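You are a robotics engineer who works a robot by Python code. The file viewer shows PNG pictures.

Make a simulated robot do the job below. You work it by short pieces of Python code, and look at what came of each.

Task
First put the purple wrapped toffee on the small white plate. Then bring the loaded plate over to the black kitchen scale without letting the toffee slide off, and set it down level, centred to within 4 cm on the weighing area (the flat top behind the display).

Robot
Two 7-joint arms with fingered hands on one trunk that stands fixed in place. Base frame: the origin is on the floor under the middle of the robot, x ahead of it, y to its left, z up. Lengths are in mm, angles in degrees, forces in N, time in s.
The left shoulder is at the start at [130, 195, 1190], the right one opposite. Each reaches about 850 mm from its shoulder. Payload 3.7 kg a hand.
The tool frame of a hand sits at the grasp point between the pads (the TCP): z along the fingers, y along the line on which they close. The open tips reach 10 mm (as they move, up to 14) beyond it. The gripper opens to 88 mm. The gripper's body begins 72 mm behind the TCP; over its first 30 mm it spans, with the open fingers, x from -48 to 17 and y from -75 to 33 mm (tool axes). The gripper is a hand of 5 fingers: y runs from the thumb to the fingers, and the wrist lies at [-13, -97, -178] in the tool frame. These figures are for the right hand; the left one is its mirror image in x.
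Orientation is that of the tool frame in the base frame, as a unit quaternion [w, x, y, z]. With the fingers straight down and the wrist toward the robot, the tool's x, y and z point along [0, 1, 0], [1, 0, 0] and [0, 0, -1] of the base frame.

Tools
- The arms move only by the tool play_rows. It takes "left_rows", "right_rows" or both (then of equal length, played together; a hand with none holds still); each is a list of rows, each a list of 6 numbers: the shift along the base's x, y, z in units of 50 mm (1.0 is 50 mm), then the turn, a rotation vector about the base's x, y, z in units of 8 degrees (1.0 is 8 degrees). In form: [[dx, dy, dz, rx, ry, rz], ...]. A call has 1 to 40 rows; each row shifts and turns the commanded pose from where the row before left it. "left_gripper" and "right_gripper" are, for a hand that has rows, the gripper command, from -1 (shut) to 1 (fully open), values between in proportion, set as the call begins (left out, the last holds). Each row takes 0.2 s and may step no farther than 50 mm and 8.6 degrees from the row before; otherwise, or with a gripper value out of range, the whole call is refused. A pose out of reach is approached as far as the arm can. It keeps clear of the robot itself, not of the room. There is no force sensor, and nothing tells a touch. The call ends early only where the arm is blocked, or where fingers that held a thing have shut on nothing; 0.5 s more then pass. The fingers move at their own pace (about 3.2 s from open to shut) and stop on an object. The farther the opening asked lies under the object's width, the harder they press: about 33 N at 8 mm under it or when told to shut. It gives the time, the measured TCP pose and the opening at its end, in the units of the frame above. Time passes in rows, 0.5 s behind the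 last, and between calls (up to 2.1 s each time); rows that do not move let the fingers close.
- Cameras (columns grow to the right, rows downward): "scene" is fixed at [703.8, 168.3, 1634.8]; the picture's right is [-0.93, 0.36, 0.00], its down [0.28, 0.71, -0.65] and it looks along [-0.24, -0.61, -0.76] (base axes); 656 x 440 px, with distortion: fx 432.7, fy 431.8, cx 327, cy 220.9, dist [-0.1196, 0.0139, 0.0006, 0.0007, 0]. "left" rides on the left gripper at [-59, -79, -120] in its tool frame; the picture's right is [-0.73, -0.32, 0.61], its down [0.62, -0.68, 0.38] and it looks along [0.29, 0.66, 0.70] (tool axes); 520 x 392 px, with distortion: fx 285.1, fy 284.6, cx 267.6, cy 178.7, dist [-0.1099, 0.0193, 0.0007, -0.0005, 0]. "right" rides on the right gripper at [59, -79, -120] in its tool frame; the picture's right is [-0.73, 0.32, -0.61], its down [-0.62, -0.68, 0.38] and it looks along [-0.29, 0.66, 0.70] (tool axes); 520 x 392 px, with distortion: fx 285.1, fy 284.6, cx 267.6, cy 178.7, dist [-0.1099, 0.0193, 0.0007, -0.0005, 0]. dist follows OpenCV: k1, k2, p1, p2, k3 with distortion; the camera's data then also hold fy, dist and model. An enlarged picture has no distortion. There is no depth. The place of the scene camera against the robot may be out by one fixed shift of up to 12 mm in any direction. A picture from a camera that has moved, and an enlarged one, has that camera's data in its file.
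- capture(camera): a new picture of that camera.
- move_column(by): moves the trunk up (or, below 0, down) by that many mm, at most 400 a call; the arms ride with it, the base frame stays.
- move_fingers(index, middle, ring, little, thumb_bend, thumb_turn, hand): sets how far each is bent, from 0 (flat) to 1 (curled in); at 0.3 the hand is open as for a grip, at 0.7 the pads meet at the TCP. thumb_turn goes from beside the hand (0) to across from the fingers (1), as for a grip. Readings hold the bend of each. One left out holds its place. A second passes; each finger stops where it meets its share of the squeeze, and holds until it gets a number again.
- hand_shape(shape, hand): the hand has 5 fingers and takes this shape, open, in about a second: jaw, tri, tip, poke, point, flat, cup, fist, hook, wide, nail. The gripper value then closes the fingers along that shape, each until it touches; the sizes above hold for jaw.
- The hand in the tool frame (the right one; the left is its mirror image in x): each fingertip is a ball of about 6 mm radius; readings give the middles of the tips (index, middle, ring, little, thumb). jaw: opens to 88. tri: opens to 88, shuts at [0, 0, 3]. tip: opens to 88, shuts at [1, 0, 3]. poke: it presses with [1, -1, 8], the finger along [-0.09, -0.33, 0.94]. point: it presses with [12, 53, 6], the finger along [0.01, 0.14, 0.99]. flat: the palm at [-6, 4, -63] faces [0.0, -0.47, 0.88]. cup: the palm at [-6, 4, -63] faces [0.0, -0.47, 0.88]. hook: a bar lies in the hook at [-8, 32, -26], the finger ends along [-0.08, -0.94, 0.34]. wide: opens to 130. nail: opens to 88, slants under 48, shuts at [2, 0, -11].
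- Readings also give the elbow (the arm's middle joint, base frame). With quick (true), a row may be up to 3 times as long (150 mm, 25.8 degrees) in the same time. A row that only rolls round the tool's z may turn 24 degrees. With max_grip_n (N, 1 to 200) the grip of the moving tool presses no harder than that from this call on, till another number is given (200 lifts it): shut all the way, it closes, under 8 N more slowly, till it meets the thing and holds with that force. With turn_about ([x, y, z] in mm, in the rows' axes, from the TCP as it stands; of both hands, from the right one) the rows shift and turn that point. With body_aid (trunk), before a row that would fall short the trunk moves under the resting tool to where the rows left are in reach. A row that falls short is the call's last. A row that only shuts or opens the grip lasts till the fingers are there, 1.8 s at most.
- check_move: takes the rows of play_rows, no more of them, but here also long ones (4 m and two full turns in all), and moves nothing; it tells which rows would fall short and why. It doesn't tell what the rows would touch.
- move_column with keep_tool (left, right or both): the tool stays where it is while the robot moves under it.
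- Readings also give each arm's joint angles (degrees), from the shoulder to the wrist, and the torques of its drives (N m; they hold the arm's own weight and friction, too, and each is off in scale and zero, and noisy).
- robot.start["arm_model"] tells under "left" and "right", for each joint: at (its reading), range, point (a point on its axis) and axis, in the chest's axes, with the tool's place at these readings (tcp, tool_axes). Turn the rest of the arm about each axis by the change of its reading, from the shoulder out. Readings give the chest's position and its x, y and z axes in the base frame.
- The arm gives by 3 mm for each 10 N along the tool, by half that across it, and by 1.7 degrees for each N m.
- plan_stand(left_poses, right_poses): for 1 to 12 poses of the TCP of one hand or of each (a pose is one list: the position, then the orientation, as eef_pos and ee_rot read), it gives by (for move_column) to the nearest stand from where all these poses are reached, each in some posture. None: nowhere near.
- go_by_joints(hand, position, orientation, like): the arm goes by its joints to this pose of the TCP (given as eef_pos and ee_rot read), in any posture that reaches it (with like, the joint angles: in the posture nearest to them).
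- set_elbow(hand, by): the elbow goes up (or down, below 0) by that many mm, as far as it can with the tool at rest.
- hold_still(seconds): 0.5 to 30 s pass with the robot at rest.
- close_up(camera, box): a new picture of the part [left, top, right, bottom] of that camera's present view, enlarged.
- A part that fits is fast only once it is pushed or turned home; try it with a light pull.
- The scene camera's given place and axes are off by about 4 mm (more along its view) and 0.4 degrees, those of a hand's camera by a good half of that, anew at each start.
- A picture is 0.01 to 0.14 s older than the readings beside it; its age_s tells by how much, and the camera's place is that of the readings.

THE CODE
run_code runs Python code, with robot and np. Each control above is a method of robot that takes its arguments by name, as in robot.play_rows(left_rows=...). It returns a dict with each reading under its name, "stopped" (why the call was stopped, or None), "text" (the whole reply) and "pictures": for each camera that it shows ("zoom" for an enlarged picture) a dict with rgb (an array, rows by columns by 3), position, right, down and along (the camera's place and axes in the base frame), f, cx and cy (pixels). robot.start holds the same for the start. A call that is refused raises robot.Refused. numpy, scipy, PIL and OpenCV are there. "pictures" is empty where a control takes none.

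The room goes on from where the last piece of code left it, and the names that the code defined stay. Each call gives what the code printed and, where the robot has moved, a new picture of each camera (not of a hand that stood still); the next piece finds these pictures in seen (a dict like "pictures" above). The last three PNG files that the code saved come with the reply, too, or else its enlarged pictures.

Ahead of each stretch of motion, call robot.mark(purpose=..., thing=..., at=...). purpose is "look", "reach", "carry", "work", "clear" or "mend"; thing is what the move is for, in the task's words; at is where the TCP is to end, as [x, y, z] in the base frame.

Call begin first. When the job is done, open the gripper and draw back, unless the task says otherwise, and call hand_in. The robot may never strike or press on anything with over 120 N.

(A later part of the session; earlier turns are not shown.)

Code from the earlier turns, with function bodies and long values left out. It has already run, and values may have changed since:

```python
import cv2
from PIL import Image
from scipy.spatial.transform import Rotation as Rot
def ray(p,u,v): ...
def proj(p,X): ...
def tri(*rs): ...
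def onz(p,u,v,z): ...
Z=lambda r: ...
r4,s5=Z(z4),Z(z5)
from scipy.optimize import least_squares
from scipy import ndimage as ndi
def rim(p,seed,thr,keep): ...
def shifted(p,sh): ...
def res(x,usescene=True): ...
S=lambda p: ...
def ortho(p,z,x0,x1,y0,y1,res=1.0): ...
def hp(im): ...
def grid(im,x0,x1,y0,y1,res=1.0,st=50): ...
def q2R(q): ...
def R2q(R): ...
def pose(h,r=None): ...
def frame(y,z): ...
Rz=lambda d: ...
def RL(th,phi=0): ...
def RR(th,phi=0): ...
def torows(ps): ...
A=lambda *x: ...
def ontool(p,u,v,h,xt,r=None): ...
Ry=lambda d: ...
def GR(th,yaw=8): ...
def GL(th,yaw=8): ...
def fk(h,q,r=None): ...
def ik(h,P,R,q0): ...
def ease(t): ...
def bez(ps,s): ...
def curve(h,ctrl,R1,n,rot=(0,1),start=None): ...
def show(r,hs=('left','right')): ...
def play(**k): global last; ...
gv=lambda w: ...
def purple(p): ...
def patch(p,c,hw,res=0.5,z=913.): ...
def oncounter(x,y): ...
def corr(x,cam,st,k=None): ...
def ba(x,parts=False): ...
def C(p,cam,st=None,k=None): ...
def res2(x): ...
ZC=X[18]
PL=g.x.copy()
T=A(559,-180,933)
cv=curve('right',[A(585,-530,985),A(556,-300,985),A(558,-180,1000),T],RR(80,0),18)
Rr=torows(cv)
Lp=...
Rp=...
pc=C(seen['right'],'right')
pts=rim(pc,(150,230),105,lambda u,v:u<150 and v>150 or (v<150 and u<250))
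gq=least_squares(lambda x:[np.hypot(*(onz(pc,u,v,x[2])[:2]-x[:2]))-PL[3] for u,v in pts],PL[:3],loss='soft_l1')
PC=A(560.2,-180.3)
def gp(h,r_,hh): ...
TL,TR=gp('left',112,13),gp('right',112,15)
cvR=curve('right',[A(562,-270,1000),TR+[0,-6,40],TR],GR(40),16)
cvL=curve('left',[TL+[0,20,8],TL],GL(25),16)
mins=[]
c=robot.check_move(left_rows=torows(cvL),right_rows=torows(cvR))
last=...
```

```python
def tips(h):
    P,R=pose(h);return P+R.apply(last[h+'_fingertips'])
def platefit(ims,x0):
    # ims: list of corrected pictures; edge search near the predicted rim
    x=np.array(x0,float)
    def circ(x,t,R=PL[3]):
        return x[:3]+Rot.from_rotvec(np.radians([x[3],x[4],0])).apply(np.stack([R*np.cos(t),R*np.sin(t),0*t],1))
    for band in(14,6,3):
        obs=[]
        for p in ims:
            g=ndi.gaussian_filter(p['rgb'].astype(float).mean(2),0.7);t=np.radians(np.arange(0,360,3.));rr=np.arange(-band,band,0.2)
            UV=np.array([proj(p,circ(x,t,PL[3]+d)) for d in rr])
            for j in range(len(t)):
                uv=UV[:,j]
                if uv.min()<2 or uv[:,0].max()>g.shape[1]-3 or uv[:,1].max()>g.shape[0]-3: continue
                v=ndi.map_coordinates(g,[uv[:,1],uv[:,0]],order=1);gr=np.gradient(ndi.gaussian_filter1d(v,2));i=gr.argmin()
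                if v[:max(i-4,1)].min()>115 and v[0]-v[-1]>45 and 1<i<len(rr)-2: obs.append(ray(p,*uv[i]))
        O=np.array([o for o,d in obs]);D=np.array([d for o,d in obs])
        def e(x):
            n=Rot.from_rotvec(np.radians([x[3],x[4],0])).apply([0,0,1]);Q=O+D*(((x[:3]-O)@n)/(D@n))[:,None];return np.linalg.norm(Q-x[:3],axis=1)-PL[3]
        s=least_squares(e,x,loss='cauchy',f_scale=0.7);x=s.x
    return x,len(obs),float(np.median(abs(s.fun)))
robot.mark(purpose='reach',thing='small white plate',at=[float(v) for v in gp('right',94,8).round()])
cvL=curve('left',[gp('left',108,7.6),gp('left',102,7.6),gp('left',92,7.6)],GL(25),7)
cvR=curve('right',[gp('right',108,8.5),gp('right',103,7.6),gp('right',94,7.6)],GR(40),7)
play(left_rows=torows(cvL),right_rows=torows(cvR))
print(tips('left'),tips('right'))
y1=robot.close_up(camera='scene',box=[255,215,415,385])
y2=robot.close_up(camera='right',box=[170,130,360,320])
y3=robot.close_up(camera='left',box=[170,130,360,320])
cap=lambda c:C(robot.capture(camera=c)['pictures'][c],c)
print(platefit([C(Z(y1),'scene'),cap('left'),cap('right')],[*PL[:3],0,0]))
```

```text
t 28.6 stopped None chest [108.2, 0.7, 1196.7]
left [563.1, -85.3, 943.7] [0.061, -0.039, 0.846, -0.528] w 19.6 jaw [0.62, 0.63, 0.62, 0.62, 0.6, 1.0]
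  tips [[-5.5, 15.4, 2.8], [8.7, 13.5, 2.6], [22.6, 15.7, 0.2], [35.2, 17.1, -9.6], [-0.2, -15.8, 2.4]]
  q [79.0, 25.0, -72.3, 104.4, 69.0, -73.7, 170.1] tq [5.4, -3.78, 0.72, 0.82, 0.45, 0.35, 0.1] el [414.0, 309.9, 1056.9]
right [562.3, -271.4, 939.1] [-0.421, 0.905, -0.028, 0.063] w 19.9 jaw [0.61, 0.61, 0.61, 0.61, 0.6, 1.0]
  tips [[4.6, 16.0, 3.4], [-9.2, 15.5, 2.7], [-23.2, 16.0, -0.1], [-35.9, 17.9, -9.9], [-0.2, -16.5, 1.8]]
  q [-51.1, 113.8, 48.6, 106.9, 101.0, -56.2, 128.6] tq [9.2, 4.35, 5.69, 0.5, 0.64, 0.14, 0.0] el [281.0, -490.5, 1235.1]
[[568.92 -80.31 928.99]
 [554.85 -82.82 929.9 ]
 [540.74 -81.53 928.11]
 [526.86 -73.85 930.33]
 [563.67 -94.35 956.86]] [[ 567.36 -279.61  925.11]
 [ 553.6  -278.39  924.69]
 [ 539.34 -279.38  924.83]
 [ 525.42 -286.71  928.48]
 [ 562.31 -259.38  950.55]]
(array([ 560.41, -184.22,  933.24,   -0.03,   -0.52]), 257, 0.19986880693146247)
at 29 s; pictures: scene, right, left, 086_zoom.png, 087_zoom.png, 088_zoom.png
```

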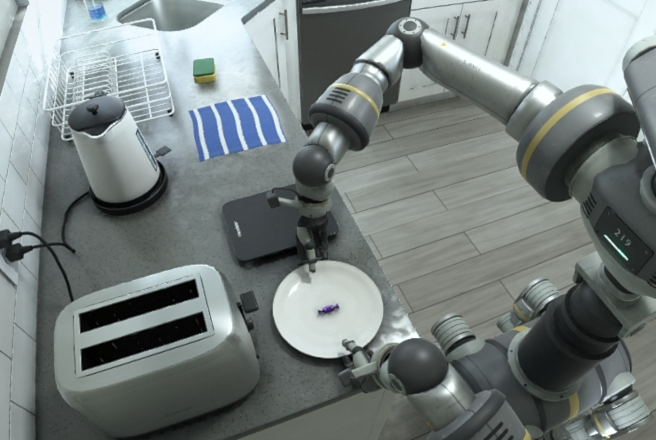

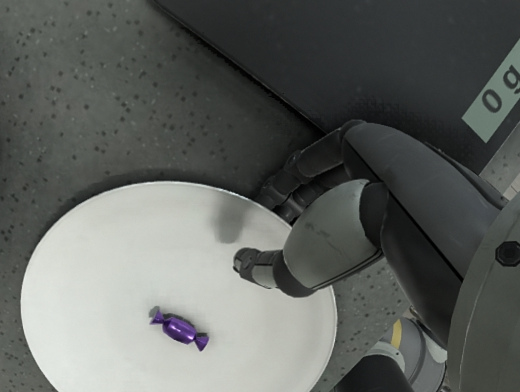

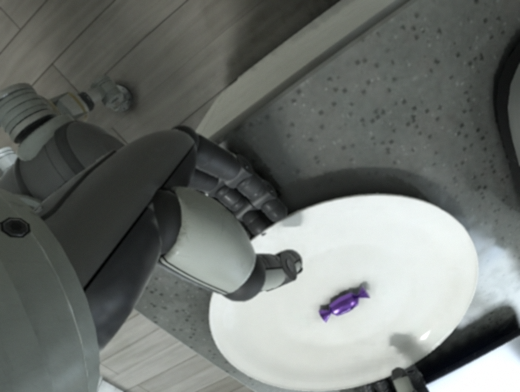

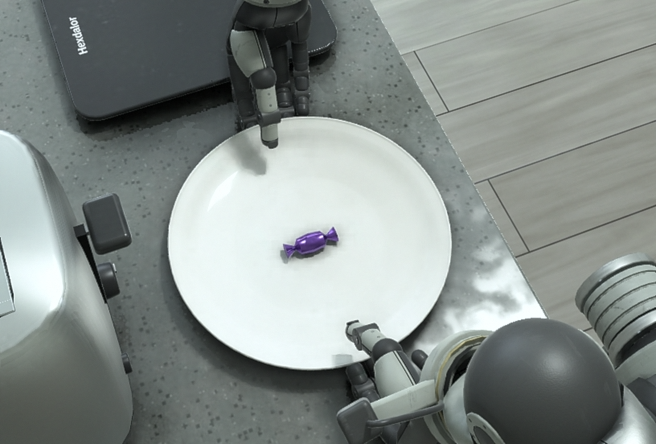

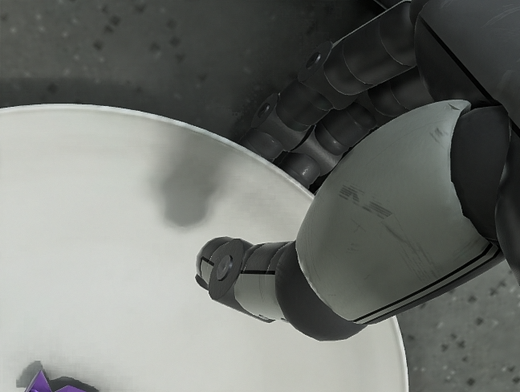

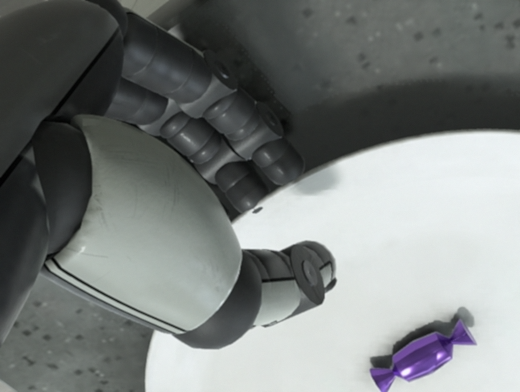

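```python
def jac(h):
    q=np.array(last[h+'_joint angles']);p,R,_=fk(h,q);J=[]
    for i in range(7):
        d=np.zeros(7);d[i]=0.01;p2,R2,_=fk(h,q+d);J.append(np.r_[(p2-p)/1000,(R2*R.inv()).as_rotvec()]/np.radians(0.01))
    return np.array(J)
for h,t0 in(('left',[11.5,-0.5,7,2.4,0.05,0.1,0.03]),('right',[11.5,3,6.2,-2,-0.2,-0.2,0])):
    J=jac(h);dt=np.array(t0)-last[h+'_joint torques'];W=1/A(1.2,1.2,.8,.6,.15,.15,.06)
    M=np.vstack([J*W[:,None],np.diag([.02]*3+[1.5]*3)]);w=np.linalg.lstsq(M,np.r_[dt*W,np.zeros(6)],rcond=None)[0];print(h,w,J@w-dt)
p2=C(Z(y2),'right');p3=C(Z(y3),'left')
for xt in(12,15,18): print(xt,ontool(p2,316,60,'right',xt),ontool(p2,265,110,'right',xt))
w1=robot.close_up(camera='scene',box=[330,335,410,405])
w2=robot.close_up(camera='scene',box=[275,215,345,280])
w3=robot.close_up(camera='left',box=[170,115,310,245])
def gam(p,n,g=0.55): Image.fromarray((255*(p['rgb']/255.)**g).astype(np.uint8)).resize((int(p['rgb'].shape[1]*1.6),int(p['rgb'].shape[0]*1.6)),Image.LANCZOS).save(n)
gam(Z(w1),'g1.png');gam(Z(w2),'g2.png');gam(Z(w3),'g3.png')
```

```text
left [-2.96 12.86 16.81  0.14 -0.13 -0.04] [ 0.63  0.31 -0.37 -0.04  0.01  0.02  0.  ]
right [ 0.73 -6.67  4.38 -0.09  0.04  0.12] [-0.26 -0.3   0.14  0.04 -0.    0.    0.  ]
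12 [ 12.    35.86 -24.89] [12.   25.35 -7.44]
15 [ 15.    28.86 -30.73] [ 15.    19.   -14.35]
18 [ 18.    21.87 -36.57] [ 18.    12.65 -21.26]
at 29 s; pictures: g1.png, g2.png, g3.png
```

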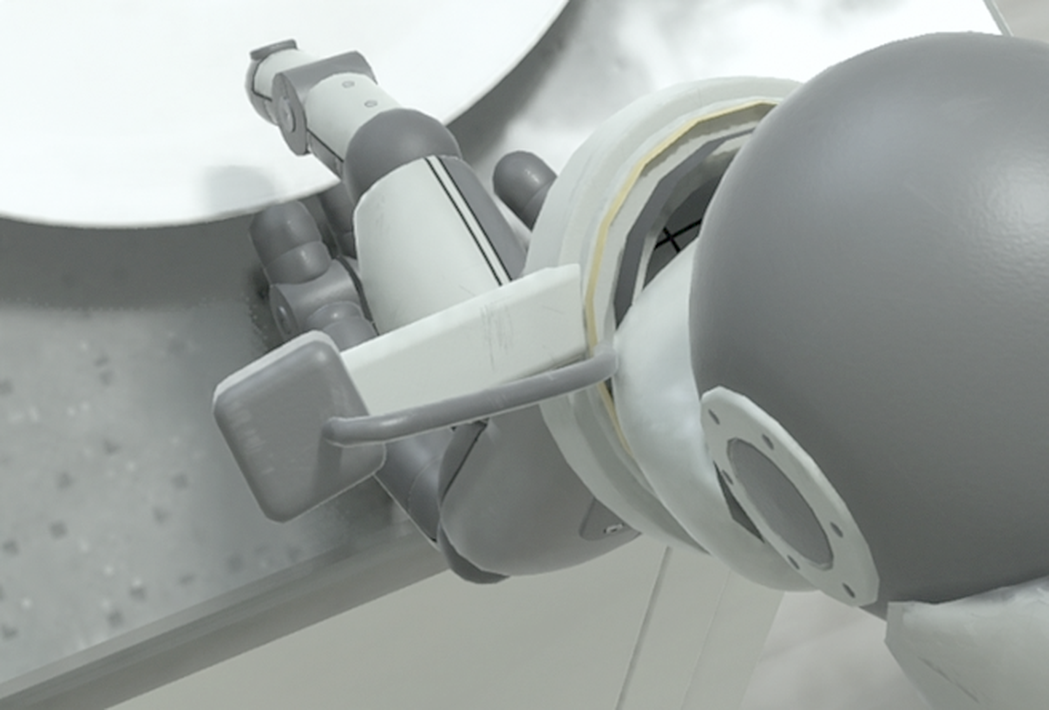

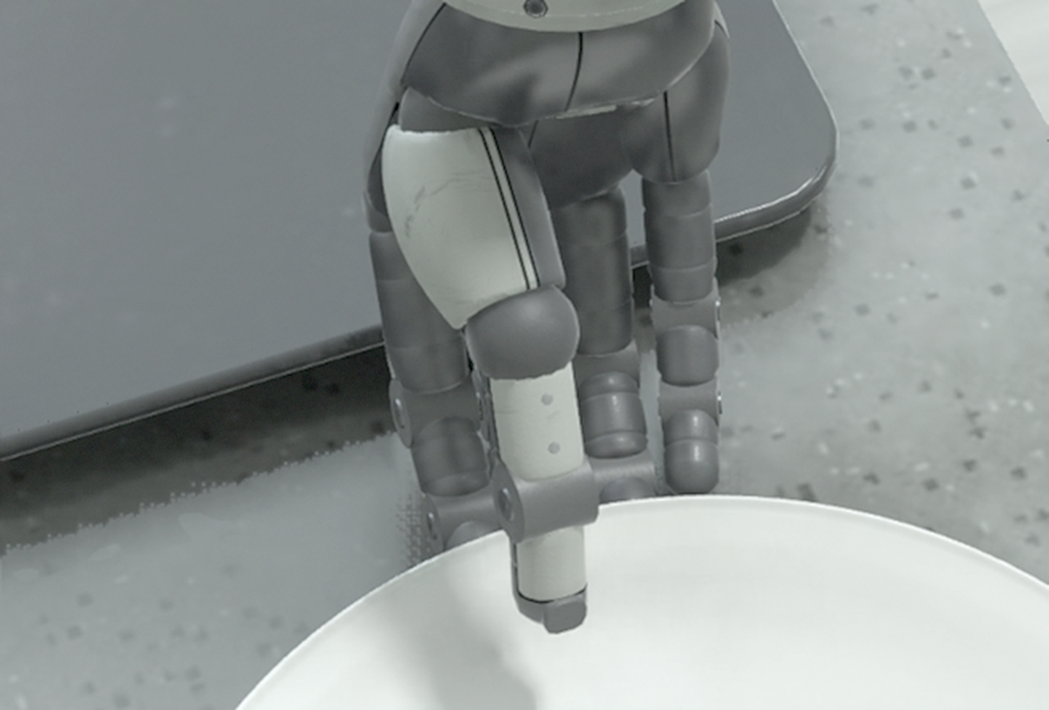

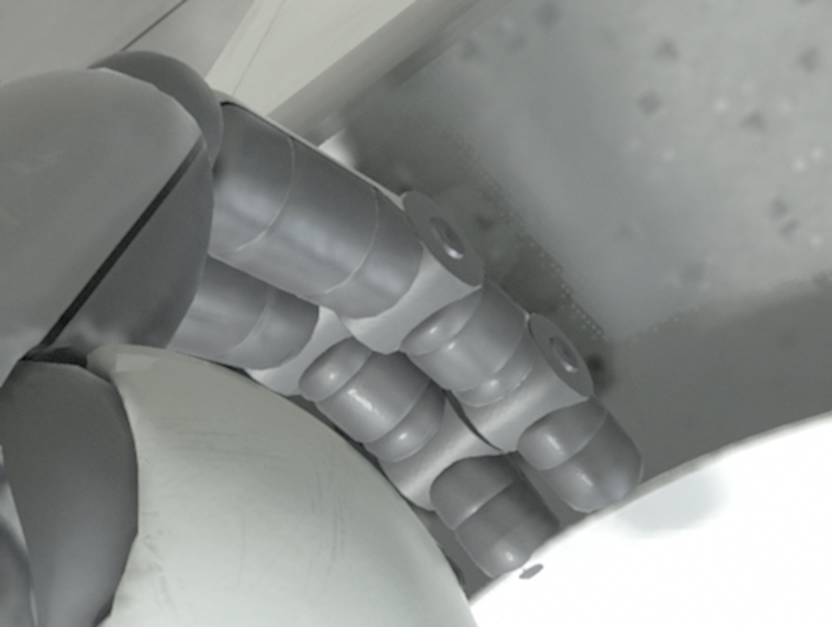

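```python
robot.mark(purpose='mend',thing='small white plate',at=[564,-96,937])
P,R=pose('left');piv=R.apply([9,15.3,2.8])
e=np.diff(ease(np.linspace(0,1,6)))
dR=np.degrees((GL(39)*GL(25).inv()).as_rotvec());print(dR)
Lr=[list(map(float,np.r_[A(0,7,1)*k/50,dR*k/8])) for k in e]
c=robot.check_move(left_rows=Lr);print(c['text'].split('\n')[0])
if c['text'].startswith('every'):
    play(left_rows=Lr,turn_about=list(map(float,piv)))
print(tips('left'),tips('right'))
y1=robot.close_up(camera='scene',box=[255,215,415,385])
print(platefit([C(Z(y1),'scene'),cap('left'),cap('right')],[*PL[:3],0,0]))
w5=Z(robot.close_up(camera='scene',box=[210,170,350,275]))
for (u0,v0,u1,v1) in((125,205,180,290),(75,120,130,180),(135,350,200,400)):
    m=cv2.matchTemplate(hp(w5['rgb']).astype(np.float32)[v0-20:v1+20,u0-20:u1+20],hp(s5['rgb']).astype(np.float32)[v0:v1,u0:u1],cv2.TM_CCOEFF_NORMED);print('scale shift px',np.array(np.unravel_index(m.argmax(),m.shape))-20,m.max())
gam(Z(robot.close_up(camera='left',box=[170,115,340,275])),'g1.png');gam(Z(robot.close_up(camera='right',box=[200,105,370,275])),'g2.png')
```

```text
[14. -0. -0.]
every row is in reach
t 30.1 stopped None chest [109.3, -0.3, 1196.1]
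left [561.2, -89.6, 939.8] [0.066, -0.031, 0.897, -0.436] w 19.6 jaw [0.62, 0.62, 0.62, 0.62, 0.6, 1.0]
  tips [[-5.5, 15.4, 2.8], [10.4, 14.3, 2.4], [22.6, 15.7, 0.2], [35.2, 17.1, -9.6], [-0.2, -15.8, 2.4]]
  q [82.0, 19.0, -73.5, 101.7, 66.1, -86.5, 172.6] tq [11.33, 1.46, 6.2, 0.95, -0.05, -0.91, -0.01] el [429.4, 275.7, 1069.8]
right [562.6, -271.6, 939.1] [-0.421, 0.904, -0.028, 0.062] w 19.9 jaw [0.61, 0.61, 0.61, 0.61, 0.6, 1.0]
  tips [[4.6, 16.0, 3.4], [-9.3, 15.0, 2.9], [-23.2, 16.0, -0.1], [-35.9, 17.9, -9.9], [-0.2, -16.5, 1.8]]
  q [-50.7, 113.5, 48.7, 107.4, 101.0, -56.4, 128.7] tq [9.08, 4.92, 6.17, -0.49, 0.35, 0.36, -0.01] el [279.4, -489.9, 1234.7]
[[ 567.08  -81.64  926.48]
 [ 551.29  -83.81  926.14]
 [ 538.9   -82.61  925.27]
 [ 525.01  -75.55  929.01]
 [ 561.72 -101.21  950.77]] [[ 567.64 -279.79  925.09]
 [ 553.8  -278.1   924.95]
 [ 539.63 -279.59  924.86]
 [ 525.72 -286.93  928.53]
 [ 562.62 -259.59  950.56]]
(array([ 560.48, -184.61,  932.8 ,   -0.1 ,   -0.28]), 232, 0.1874227555727188)
scale shift px [0 0] 0.99980956
scale shift px [0 0] 0.99621665
scale shift px [0 0] 0.99449646
at 30 s; pictures: scene, left, g1.png, g2.png
```

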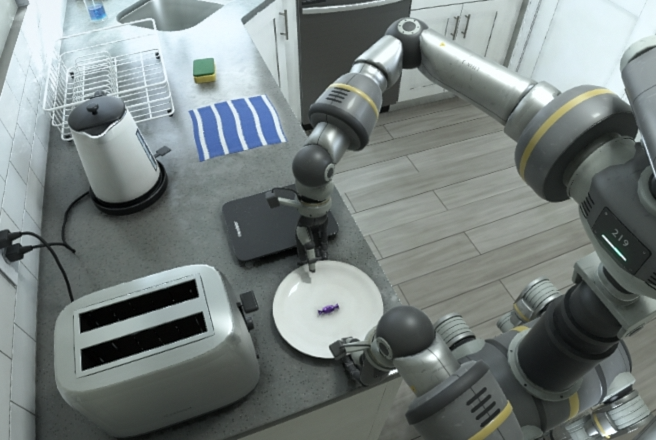

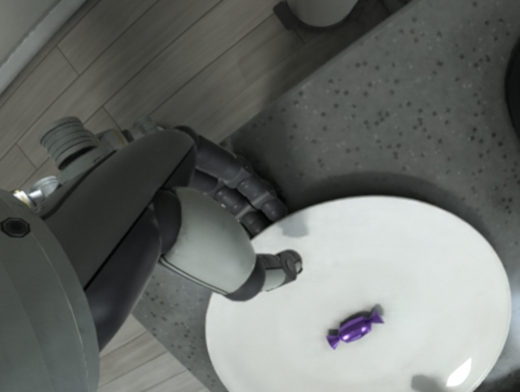

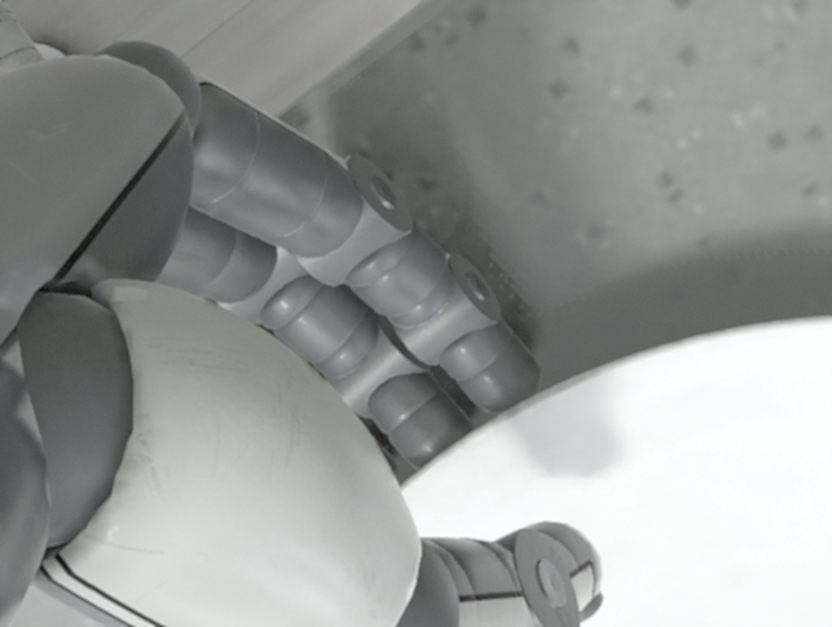

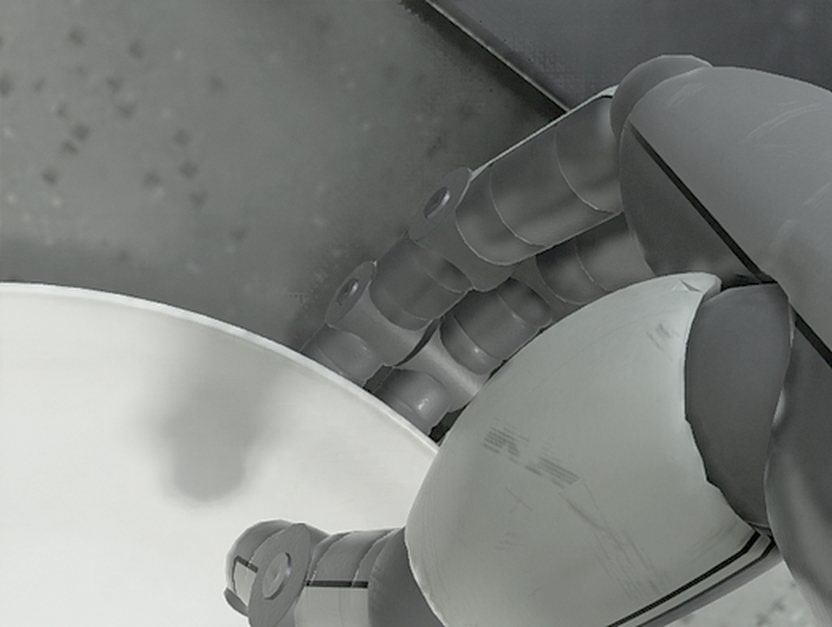

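```python
robot.mark(purpose='reach',thing='small white plate',at=[562,-98,939])
e=np.diff(ease(np.linspace(0,1,5)))
play(left_rows=[list(map(float,np.r_[A(0,-10,0.7)*k/50,0,0,0])) for k in e])
print(tips('left'),tips('right'))
def plate(x0,box=[255,215,415,385]):
    y1=robot.close_up(camera='scene',box=box);Image.fromarray(Z(y1)['rgb']).save('g0.png')
    r=platefit([C(Z(y1),'scene'),cap('left'),cap('right')],x0);print('plate',r);return r[0]
px=plate([560,-184,934,0,0])
gam(Z(robot.close_up(camera='left',box=[170,125,350,305])),'g1.png');gam(Z(robot.close_up(camera='right',box=[190,125,370,305])),'g2.png')
```

```text
t 31.4 stopped None chest [108.5, 0.5, 1197.5]
left [562.7, -95.3, 940.8] [0.065, -0.031, 0.9, -0.431] w 21.2 jaw [0.61, 0.6, 0.61, 0.62, 0.6, 1.0]
  tips [[-4.0, 16.4, 2.8], [9.2, 17.3, 3.0], [22.6, 15.7, 0.2], [35.2, 17.1, -9.6], [-0.2, -15.8, 2.4]]
  q [81.4, 17.3, -72.5, 100.4, 65.2, -88.2, 172.5] tq [11.21, -3.26, 5.84, 1.77, 0.1, 0.59, 0.02] el [430.3, 267.4, 1065.8]
right [562.4, -271.4, 939.1] [-0.42, 0.905, -0.03, 0.064] w 20.7 jaw [0.61, 0.61, 0.61, 0.61, 0.6, 1.0]
  tips [[4.6, 16.0, 3.4], [-9.3, 15.0, 2.9], [-23.2, 16.0, -0.1], [-35.9, 17.9, -9.9], [-0.2, -16.5, 1.8]]
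  q [-50.9, 113.6, 48.7, 107.2, 101.0, -56.3, 128.7] tq [9.53, 4.91, 6.07, -0.07, 0.42, 0.29, 0.03] el [279.4, -489.9, 1234.7]
[[ 567.06  -86.73  926.65]
 [ 554.03  -87.8   924.63]
 [ 540.37  -88.14  926.41]
 [ 526.49  -81.11  930.26]
 [ 563.24 -107.03  951.64]] [[ 567.42 -279.66  925.12]
 [ 553.59 -277.89  924.95]
 [ 539.41 -279.3   924.84]
 [ 525.45 -286.56  928.5 ]
 [ 562.46 -259.37  950.53]]
plate (array([ 560.25, -184.83,  932.68,   -0.1 ,   -0.54]), 225, 0.2902044352214119)
at 31 s; pictures: scene, left, g0.png, g1.png, g2.png
```

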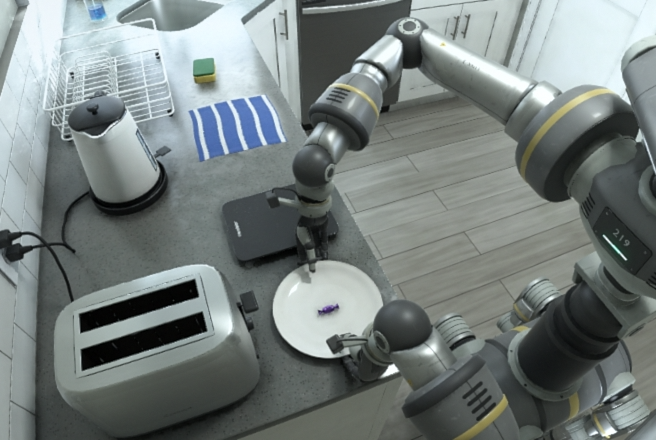

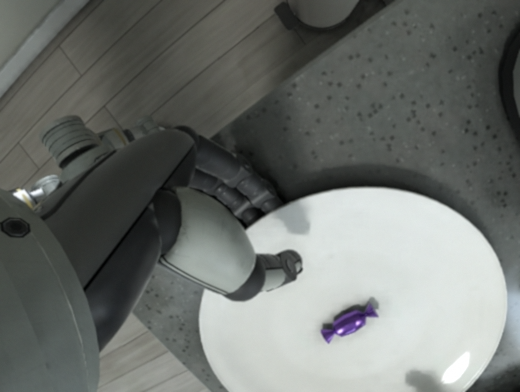

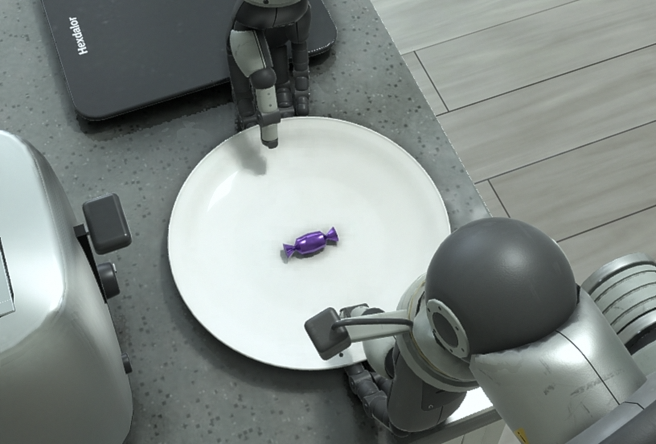

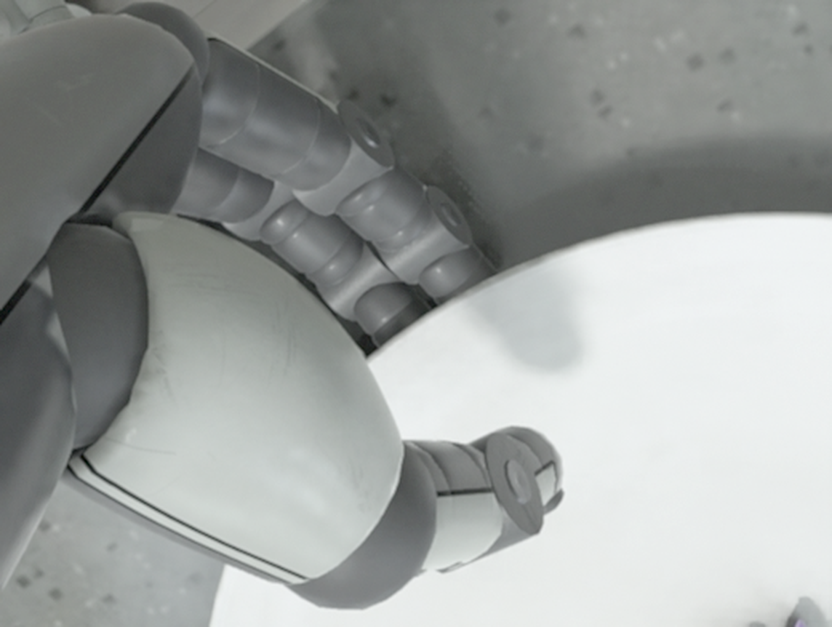

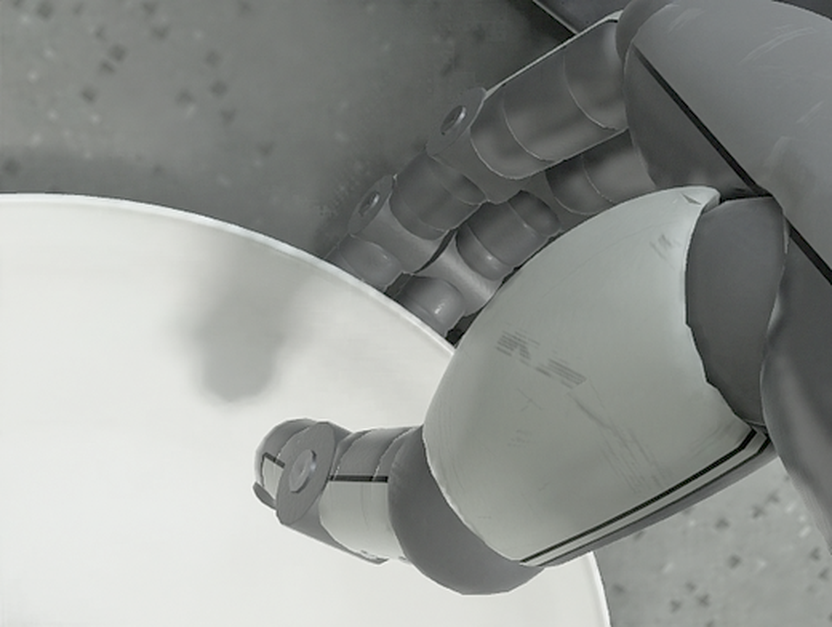

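```python
rows=[[0,0,v/50,0,0,0] for v in(1.5,1.5,1,0,0,0,0)]
play(left_rows=rows,right_rows=rows,left_gripper=-1,right_gripper=-1,max_grip_n=15)
print(tips('left'),tips('right'))
px=plate([560,-184,941,0,0])
gam(Z(robot.close_up(camera='left',box=[170,125,350,305])),'g1.png');gam(Z(robot.close_up(camera='right',box=[190,125,370,305])),'g2.png')
```

```text
t 33.3 stopped None chest [109.5, -0.7, 1196.0]
left [563.6, -98.8, 941.0] [0.065, -0.032, 0.898, -0.434] w 7.9 jaw [0.64, 0.64, 0.66, 0.69, 0.74, 1.0]
  tips [[-4.7, 12.8, 3.0], [9.7, 11.4, 3.6], [23.3, 11.1, -1.3], [35.6, 9.3, -11.1], [-0.4, 3.4, -0.7]]
  q [81.2, 17.3, -72.4, 100.7, 65.2, -87.9, 172.7] tq [14.11, -2.07, 9.13, 2.68, -0.07, 0.61, -0.03] el [429.8, 267.1, 1063.9]
right [562.6, -269.4, 940.3] [-0.424, 0.903, -0.028, 0.061] w 10.4 jaw [0.64, 0.64, 0.65, 0.67, 0.75, 1.0]
  tips [[4.9, 13.2, 2.9], [-8.9, 13.9, 2.5], [-23.3, 12.4, -1.7], [-36.9, 11.6, -10.0], [1.4, 3.0, -1.0]]
  q [-50.7, 113.6, 48.8, 107.3, 101.4, -56.3, 128.6] tq [12.73, 4.69, 8.94, -0.94, 0.46, 0.46, -0.04] el [277.1, -492.1, 1237.8]
[[568.67 -92.64 929.54]
 [554.51 -95.61 928.99]
 [540.35 -93.55 931.03]
 [526.76 -88.47 937.37]
 [563.89 -96.1  938.8 ]] [[ 567.86 -276.12  928.73]
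 [ 554.13 -275.46  927.25]
 [ 539.3  -276.23  929.82]
 [ 524.71 -280.66  934.51]
 [ 563.86 -272.22  938.75]]
plate (array([ 561.51, -186.08,  936.27,   -0.59,    3.37]), 223, 0.23011217240502901)
at 33 s; pictures: scene, right, left, g0.png, g1.png, g2.png
```

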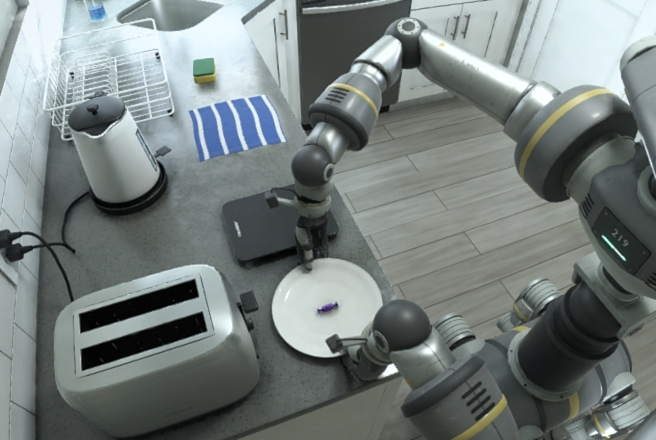

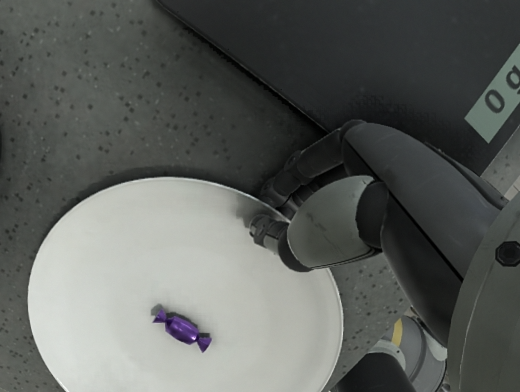

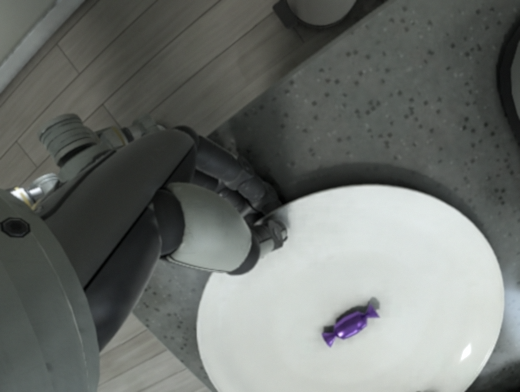

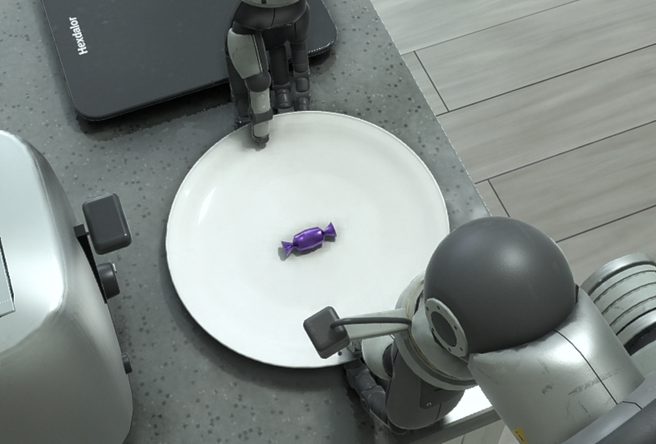

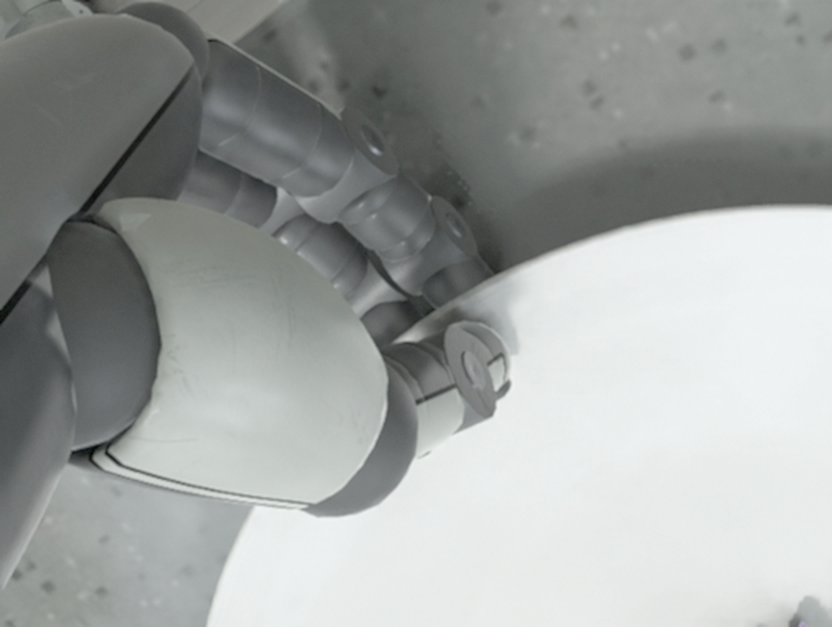

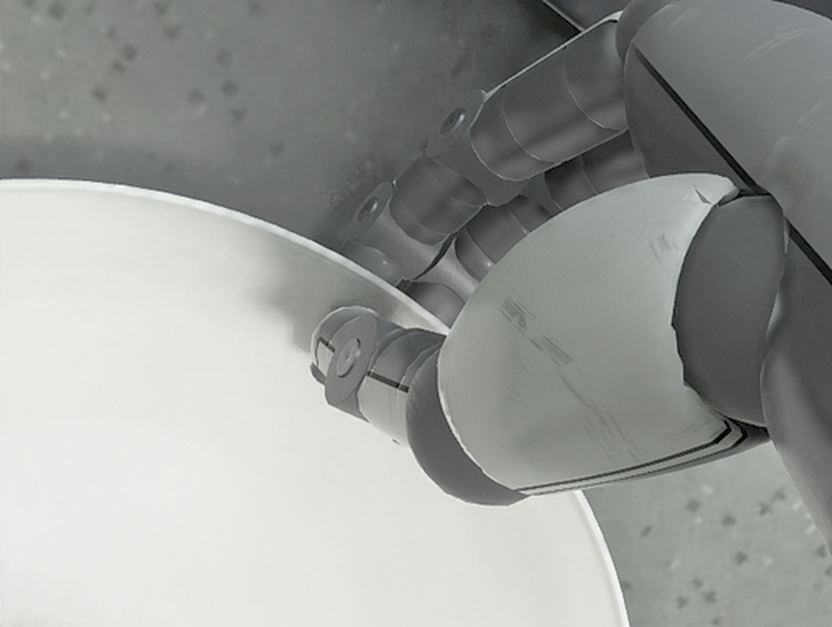

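```python
def seg(start,piv,d,rv,n,ctrl=None):
    P,R=start;c0=P+R.apply(piv);out=[]
    for t in np.linspace(0,1,n+1):
        s=float(ease(t));Rn=Rot.from_rotvec(np.radians(rv)*s)*R
        c=c0+(bez([A(0,0,0)]+ctrl+[d],s) if ctrl else np.array(d)*s);out.append((c-Rn.apply(piv),Rn))
    return out
PIV=A(0,8,1.5)
for fl in(8,10,12):
    l1=seg(pose('left'),PIV,A(0,0,20),A(-fl,-3,0),8);r1=seg(pose('right'),PIV,A(0,0,20),A(0,-3,0),8)
    for ex in(0,8):
        D=A(33+ex,-232-ex,10);ct=[A(0,-10,25),D+[0,10,22]]
        l2=seg(l1[-1],PIV,D,A(0,0,0),22,ct);r2=seg(r1[-1],PIV,D,A(0,0,0),22,ct)
        print(fl,ex,robot.check_move(left_rows=torows(l1)+torows(l2),right_rows=torows(r1)+torows(r2))['text'].split('\n')[0])
l1=seg(pose('left'),PIV,A(0,0,20),A(-11,-3,0),8);r1=seg(pose('right'),PIV,A(0,0,20),A(0,-3,0),8)
robot.mark(purpose='carry',thing='small white plate with the toffee',at=[596,-502,957])
play(left_rows=torows(l1),right_rows=torows(r1))
print(tips('left'),tips('right'))
px=plate([561,-186,956,0,1])
gam(Z(robot.close_up(camera='left',box=[170,125,350,305])),'g1.png');gam(Z(robot.close_up(camera='right',box=[190,125,370,305])),'g2.png')
```

```text
8 0 every row is in reach
8 8 every row is in reach
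10 0 every row is in reach
10 8 every row is in reach
12 0 every row is in reach
12 8 every row is in reach
t 35.4 stopped None chest [109.5, -0.7, 1196.0]
left [562.2, -96.5, 959.9] [0.084, -0.027, 0.85, -0.519] w 7.2 jaw [0.65, 0.64, 0.66, 0.69, 0.73, 1.0]
  tips [[-4.7, 12.8, 3.0], [9.3, 12.8, 2.4], [23.3, 11.1, -1.3], [35.6, 9.3, -11.1], [-0.7, 2.2, -0.2]]
  q [77.0, 22.4, -67.9, 106.6, 63.9, -79.6, 171.6] tq [13.67, -2.91, 9.11, 3.08, -0.17, 0.85, 0.05] el [418.6, 295.7, 1050.9]
right [561.8, -270.8, 959.6] [-0.424, 0.902, -0.02, 0.084] w 8.7 jaw [0.64, 0.65, 0.66, 0.67, 0.75, 1.0]
  tips [[6.3, 13.2, 3.3], [-9.6, 13.4, 2.4], [-23.3, 12.4, -1.7], [-36.6, 11.0, -10.0], [1.4, 3.0, -1.0]]
  q [-47.7, 111.3, 48.8, 110.1, 99.2, -56.8, 130.2] tq [12.43, 4.65, 8.89, -0.88, 0.5, 0.49, -0.07] el [267.8, -498.6, 1236.3]
[[567.87 -92.63 947.74]
 [553.98 -93.96 946.4 ]
 [539.5  -93.36 947.96]
 [525.64 -87.22 952.52]
 [562.95 -95.22 958.12]] [[ 569.03 -277.41  948.25]
 [ 553.22 -276.52  946.52]
 [ 539.   -277.53  948.01]
 [ 524.45 -281.52  952.5 ]
 [ 563.12 -273.63  958.11]]
plate (array([ 561.08, -186.08,  955.77,   -0.79,    0.86]), 240, 0.3949687691556605)
at 35 s; pictures: scene, right, left, g0.png, g1.png, g2.png
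```

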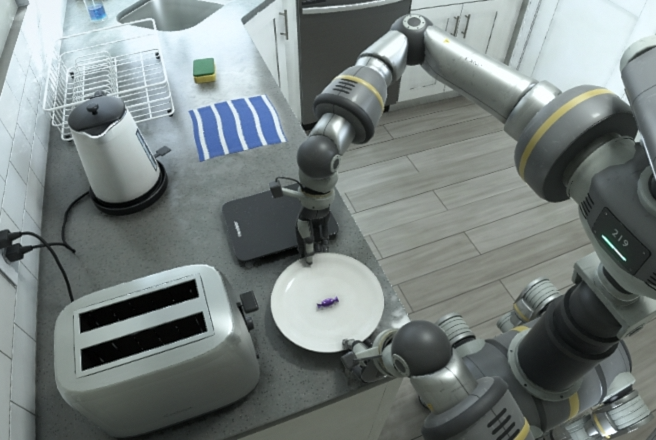

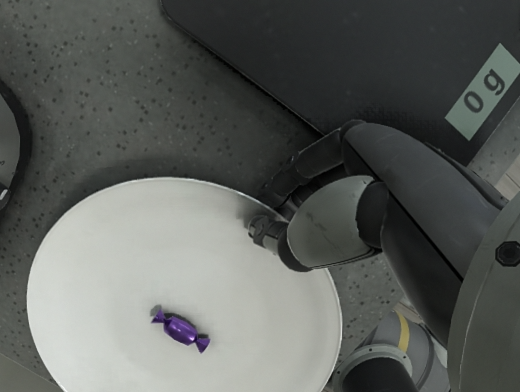

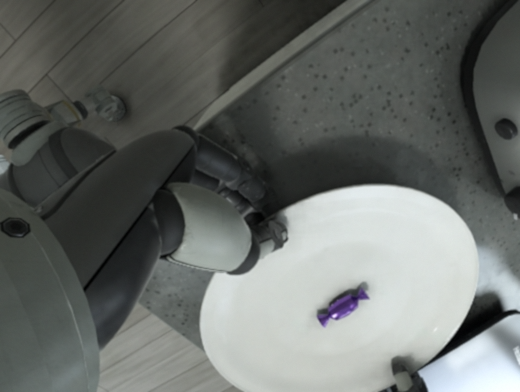

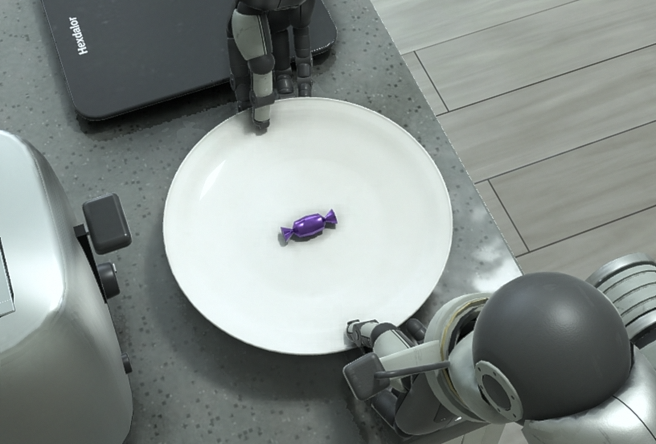

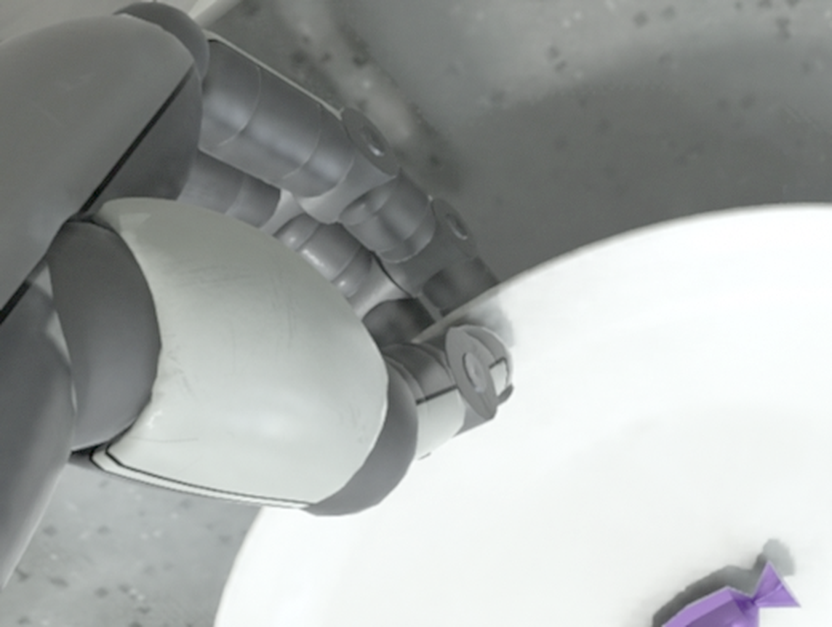

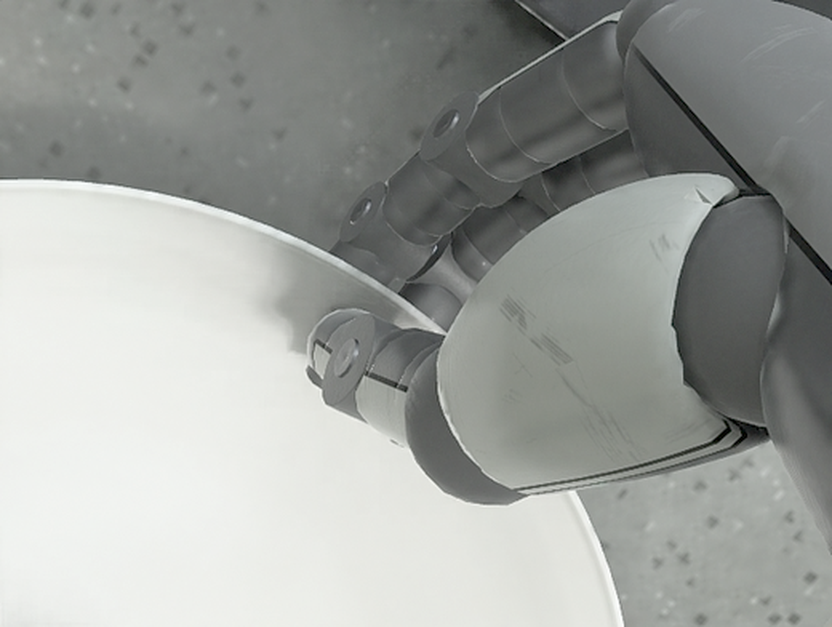

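```python
D=A(37,-233.5,2);ct=[A(0,0,34),A(12,-120,18),D+[0,4,28]]
l2=seg(pose('left'),PIV,D,A(0,-0.8,0),24,ct);r2=seg(pose('right'),PIV,D,A(0,-0.8,0),24,ct)
print([p.round() for p,_ in r2][::2])
c=robot.check_move(left_rows=torows(l2),right_rows=torows(r2));print(c['text'].split('\n')[0])
if c['text'].startswith('every'):
    robot.mark(purpose='carry',thing='small white plate with the toffee',at=[599,-504,955])
    play(left_rows=torows(l2),right_rows=torows(r2))
    print(tips('left'),tips('right'))
    px=plate([598,-419.5,958,0,0],box=[195,150,365,290])
    gam(Z(robot.close_up(camera='left',box=[170,125,350,305])),'g1.png');gam(Z(robot.close_up(camera='right',box=[190,125,370,305])),'g2.png')
```

```text
[array([ 562., -271.,  960.]), array([ 562., -271.,  962.]), array([ 562., -274.,  967.]), array([ 563., -285.,  974.]), array([ 566., -308.,  979.]), array([ 571., -344.,  982.]), array([ 578., -388.,  982.]), array([ 585., -431.,  981.]), array([ 592., -467.,  978.]), array([ 596., -490.,  974.]), array([ 598., -501.,  968.]), array([ 599., -504.,  963.]), array([ 599., -504.,  962.])]
every row is in reach
t 40.3 stopped None chest [109.4, -0.8, 1196.3]
left [600.0, -329.1, 962.1] [0.089, -0.022, 0.85, -0.519] w 6.5 jaw [0.65, 0.64, 0.66, 0.69, 0.72, 1.0]
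  tips [[-5.6, 11.9, 3.0], [9.3, 12.0, 2.8], [22.2, 11.7, 0.0], [35.6, 9.3, -11.1], [-0.7, 2.2, -0.2]]
  q [94.2, -17.6, -85.9, 55.7, 74.3, -62.8, 169.3] tq [15.03, -4.54, 8.51, 2.17, -0.04, 0.86, -0.05] el [430.4, 65.4, 1133.3]
right [599.3, -504.4, 962.2] [-0.424, 0.901, -0.015, 0.092] w 8.9 jaw [0.65, 0.65, 0.66, 0.68, 0.75, 1.0]
  tips [[4.8, 12.2, 3.4], [-9.6, 13.4, 2.4], [-22.7, 11.8, -0.1], [-35.9, 10.0, -10.0], [1.3, 2.1, -1.1]]
  q [-51.9, 110.0, 46.9, 66.0, 122.0, -66.3, 80.4] tq [12.88, 6.73, 7.96, -1.48, 0.77, 0.08, 0.02] el [261.4, -500.0, 1224.1]
[[ 606.68 -325.53  950.94]
 [ 592.   -327.24  949.03]
 [ 578.82 -326.59  948.88]
 [ 563.58 -319.69  954.23]
 [ 600.77 -327.82  960.33]] [[ 605.25 -510.13  951.46]
 [ 590.98 -510.14  948.96]
 [ 577.58 -509.65  949.74]
 [ 562.75 -514.64  955.28]
 [ 600.49 -506.72  961.48]]
plate (array([ 598.82, -419.29,  959.58,   -0.19,   -0.19]), 203, 0.40993623080693453)
at 40 s; pictures: scene, right, left, g0.png, g1.png, g2.png
```

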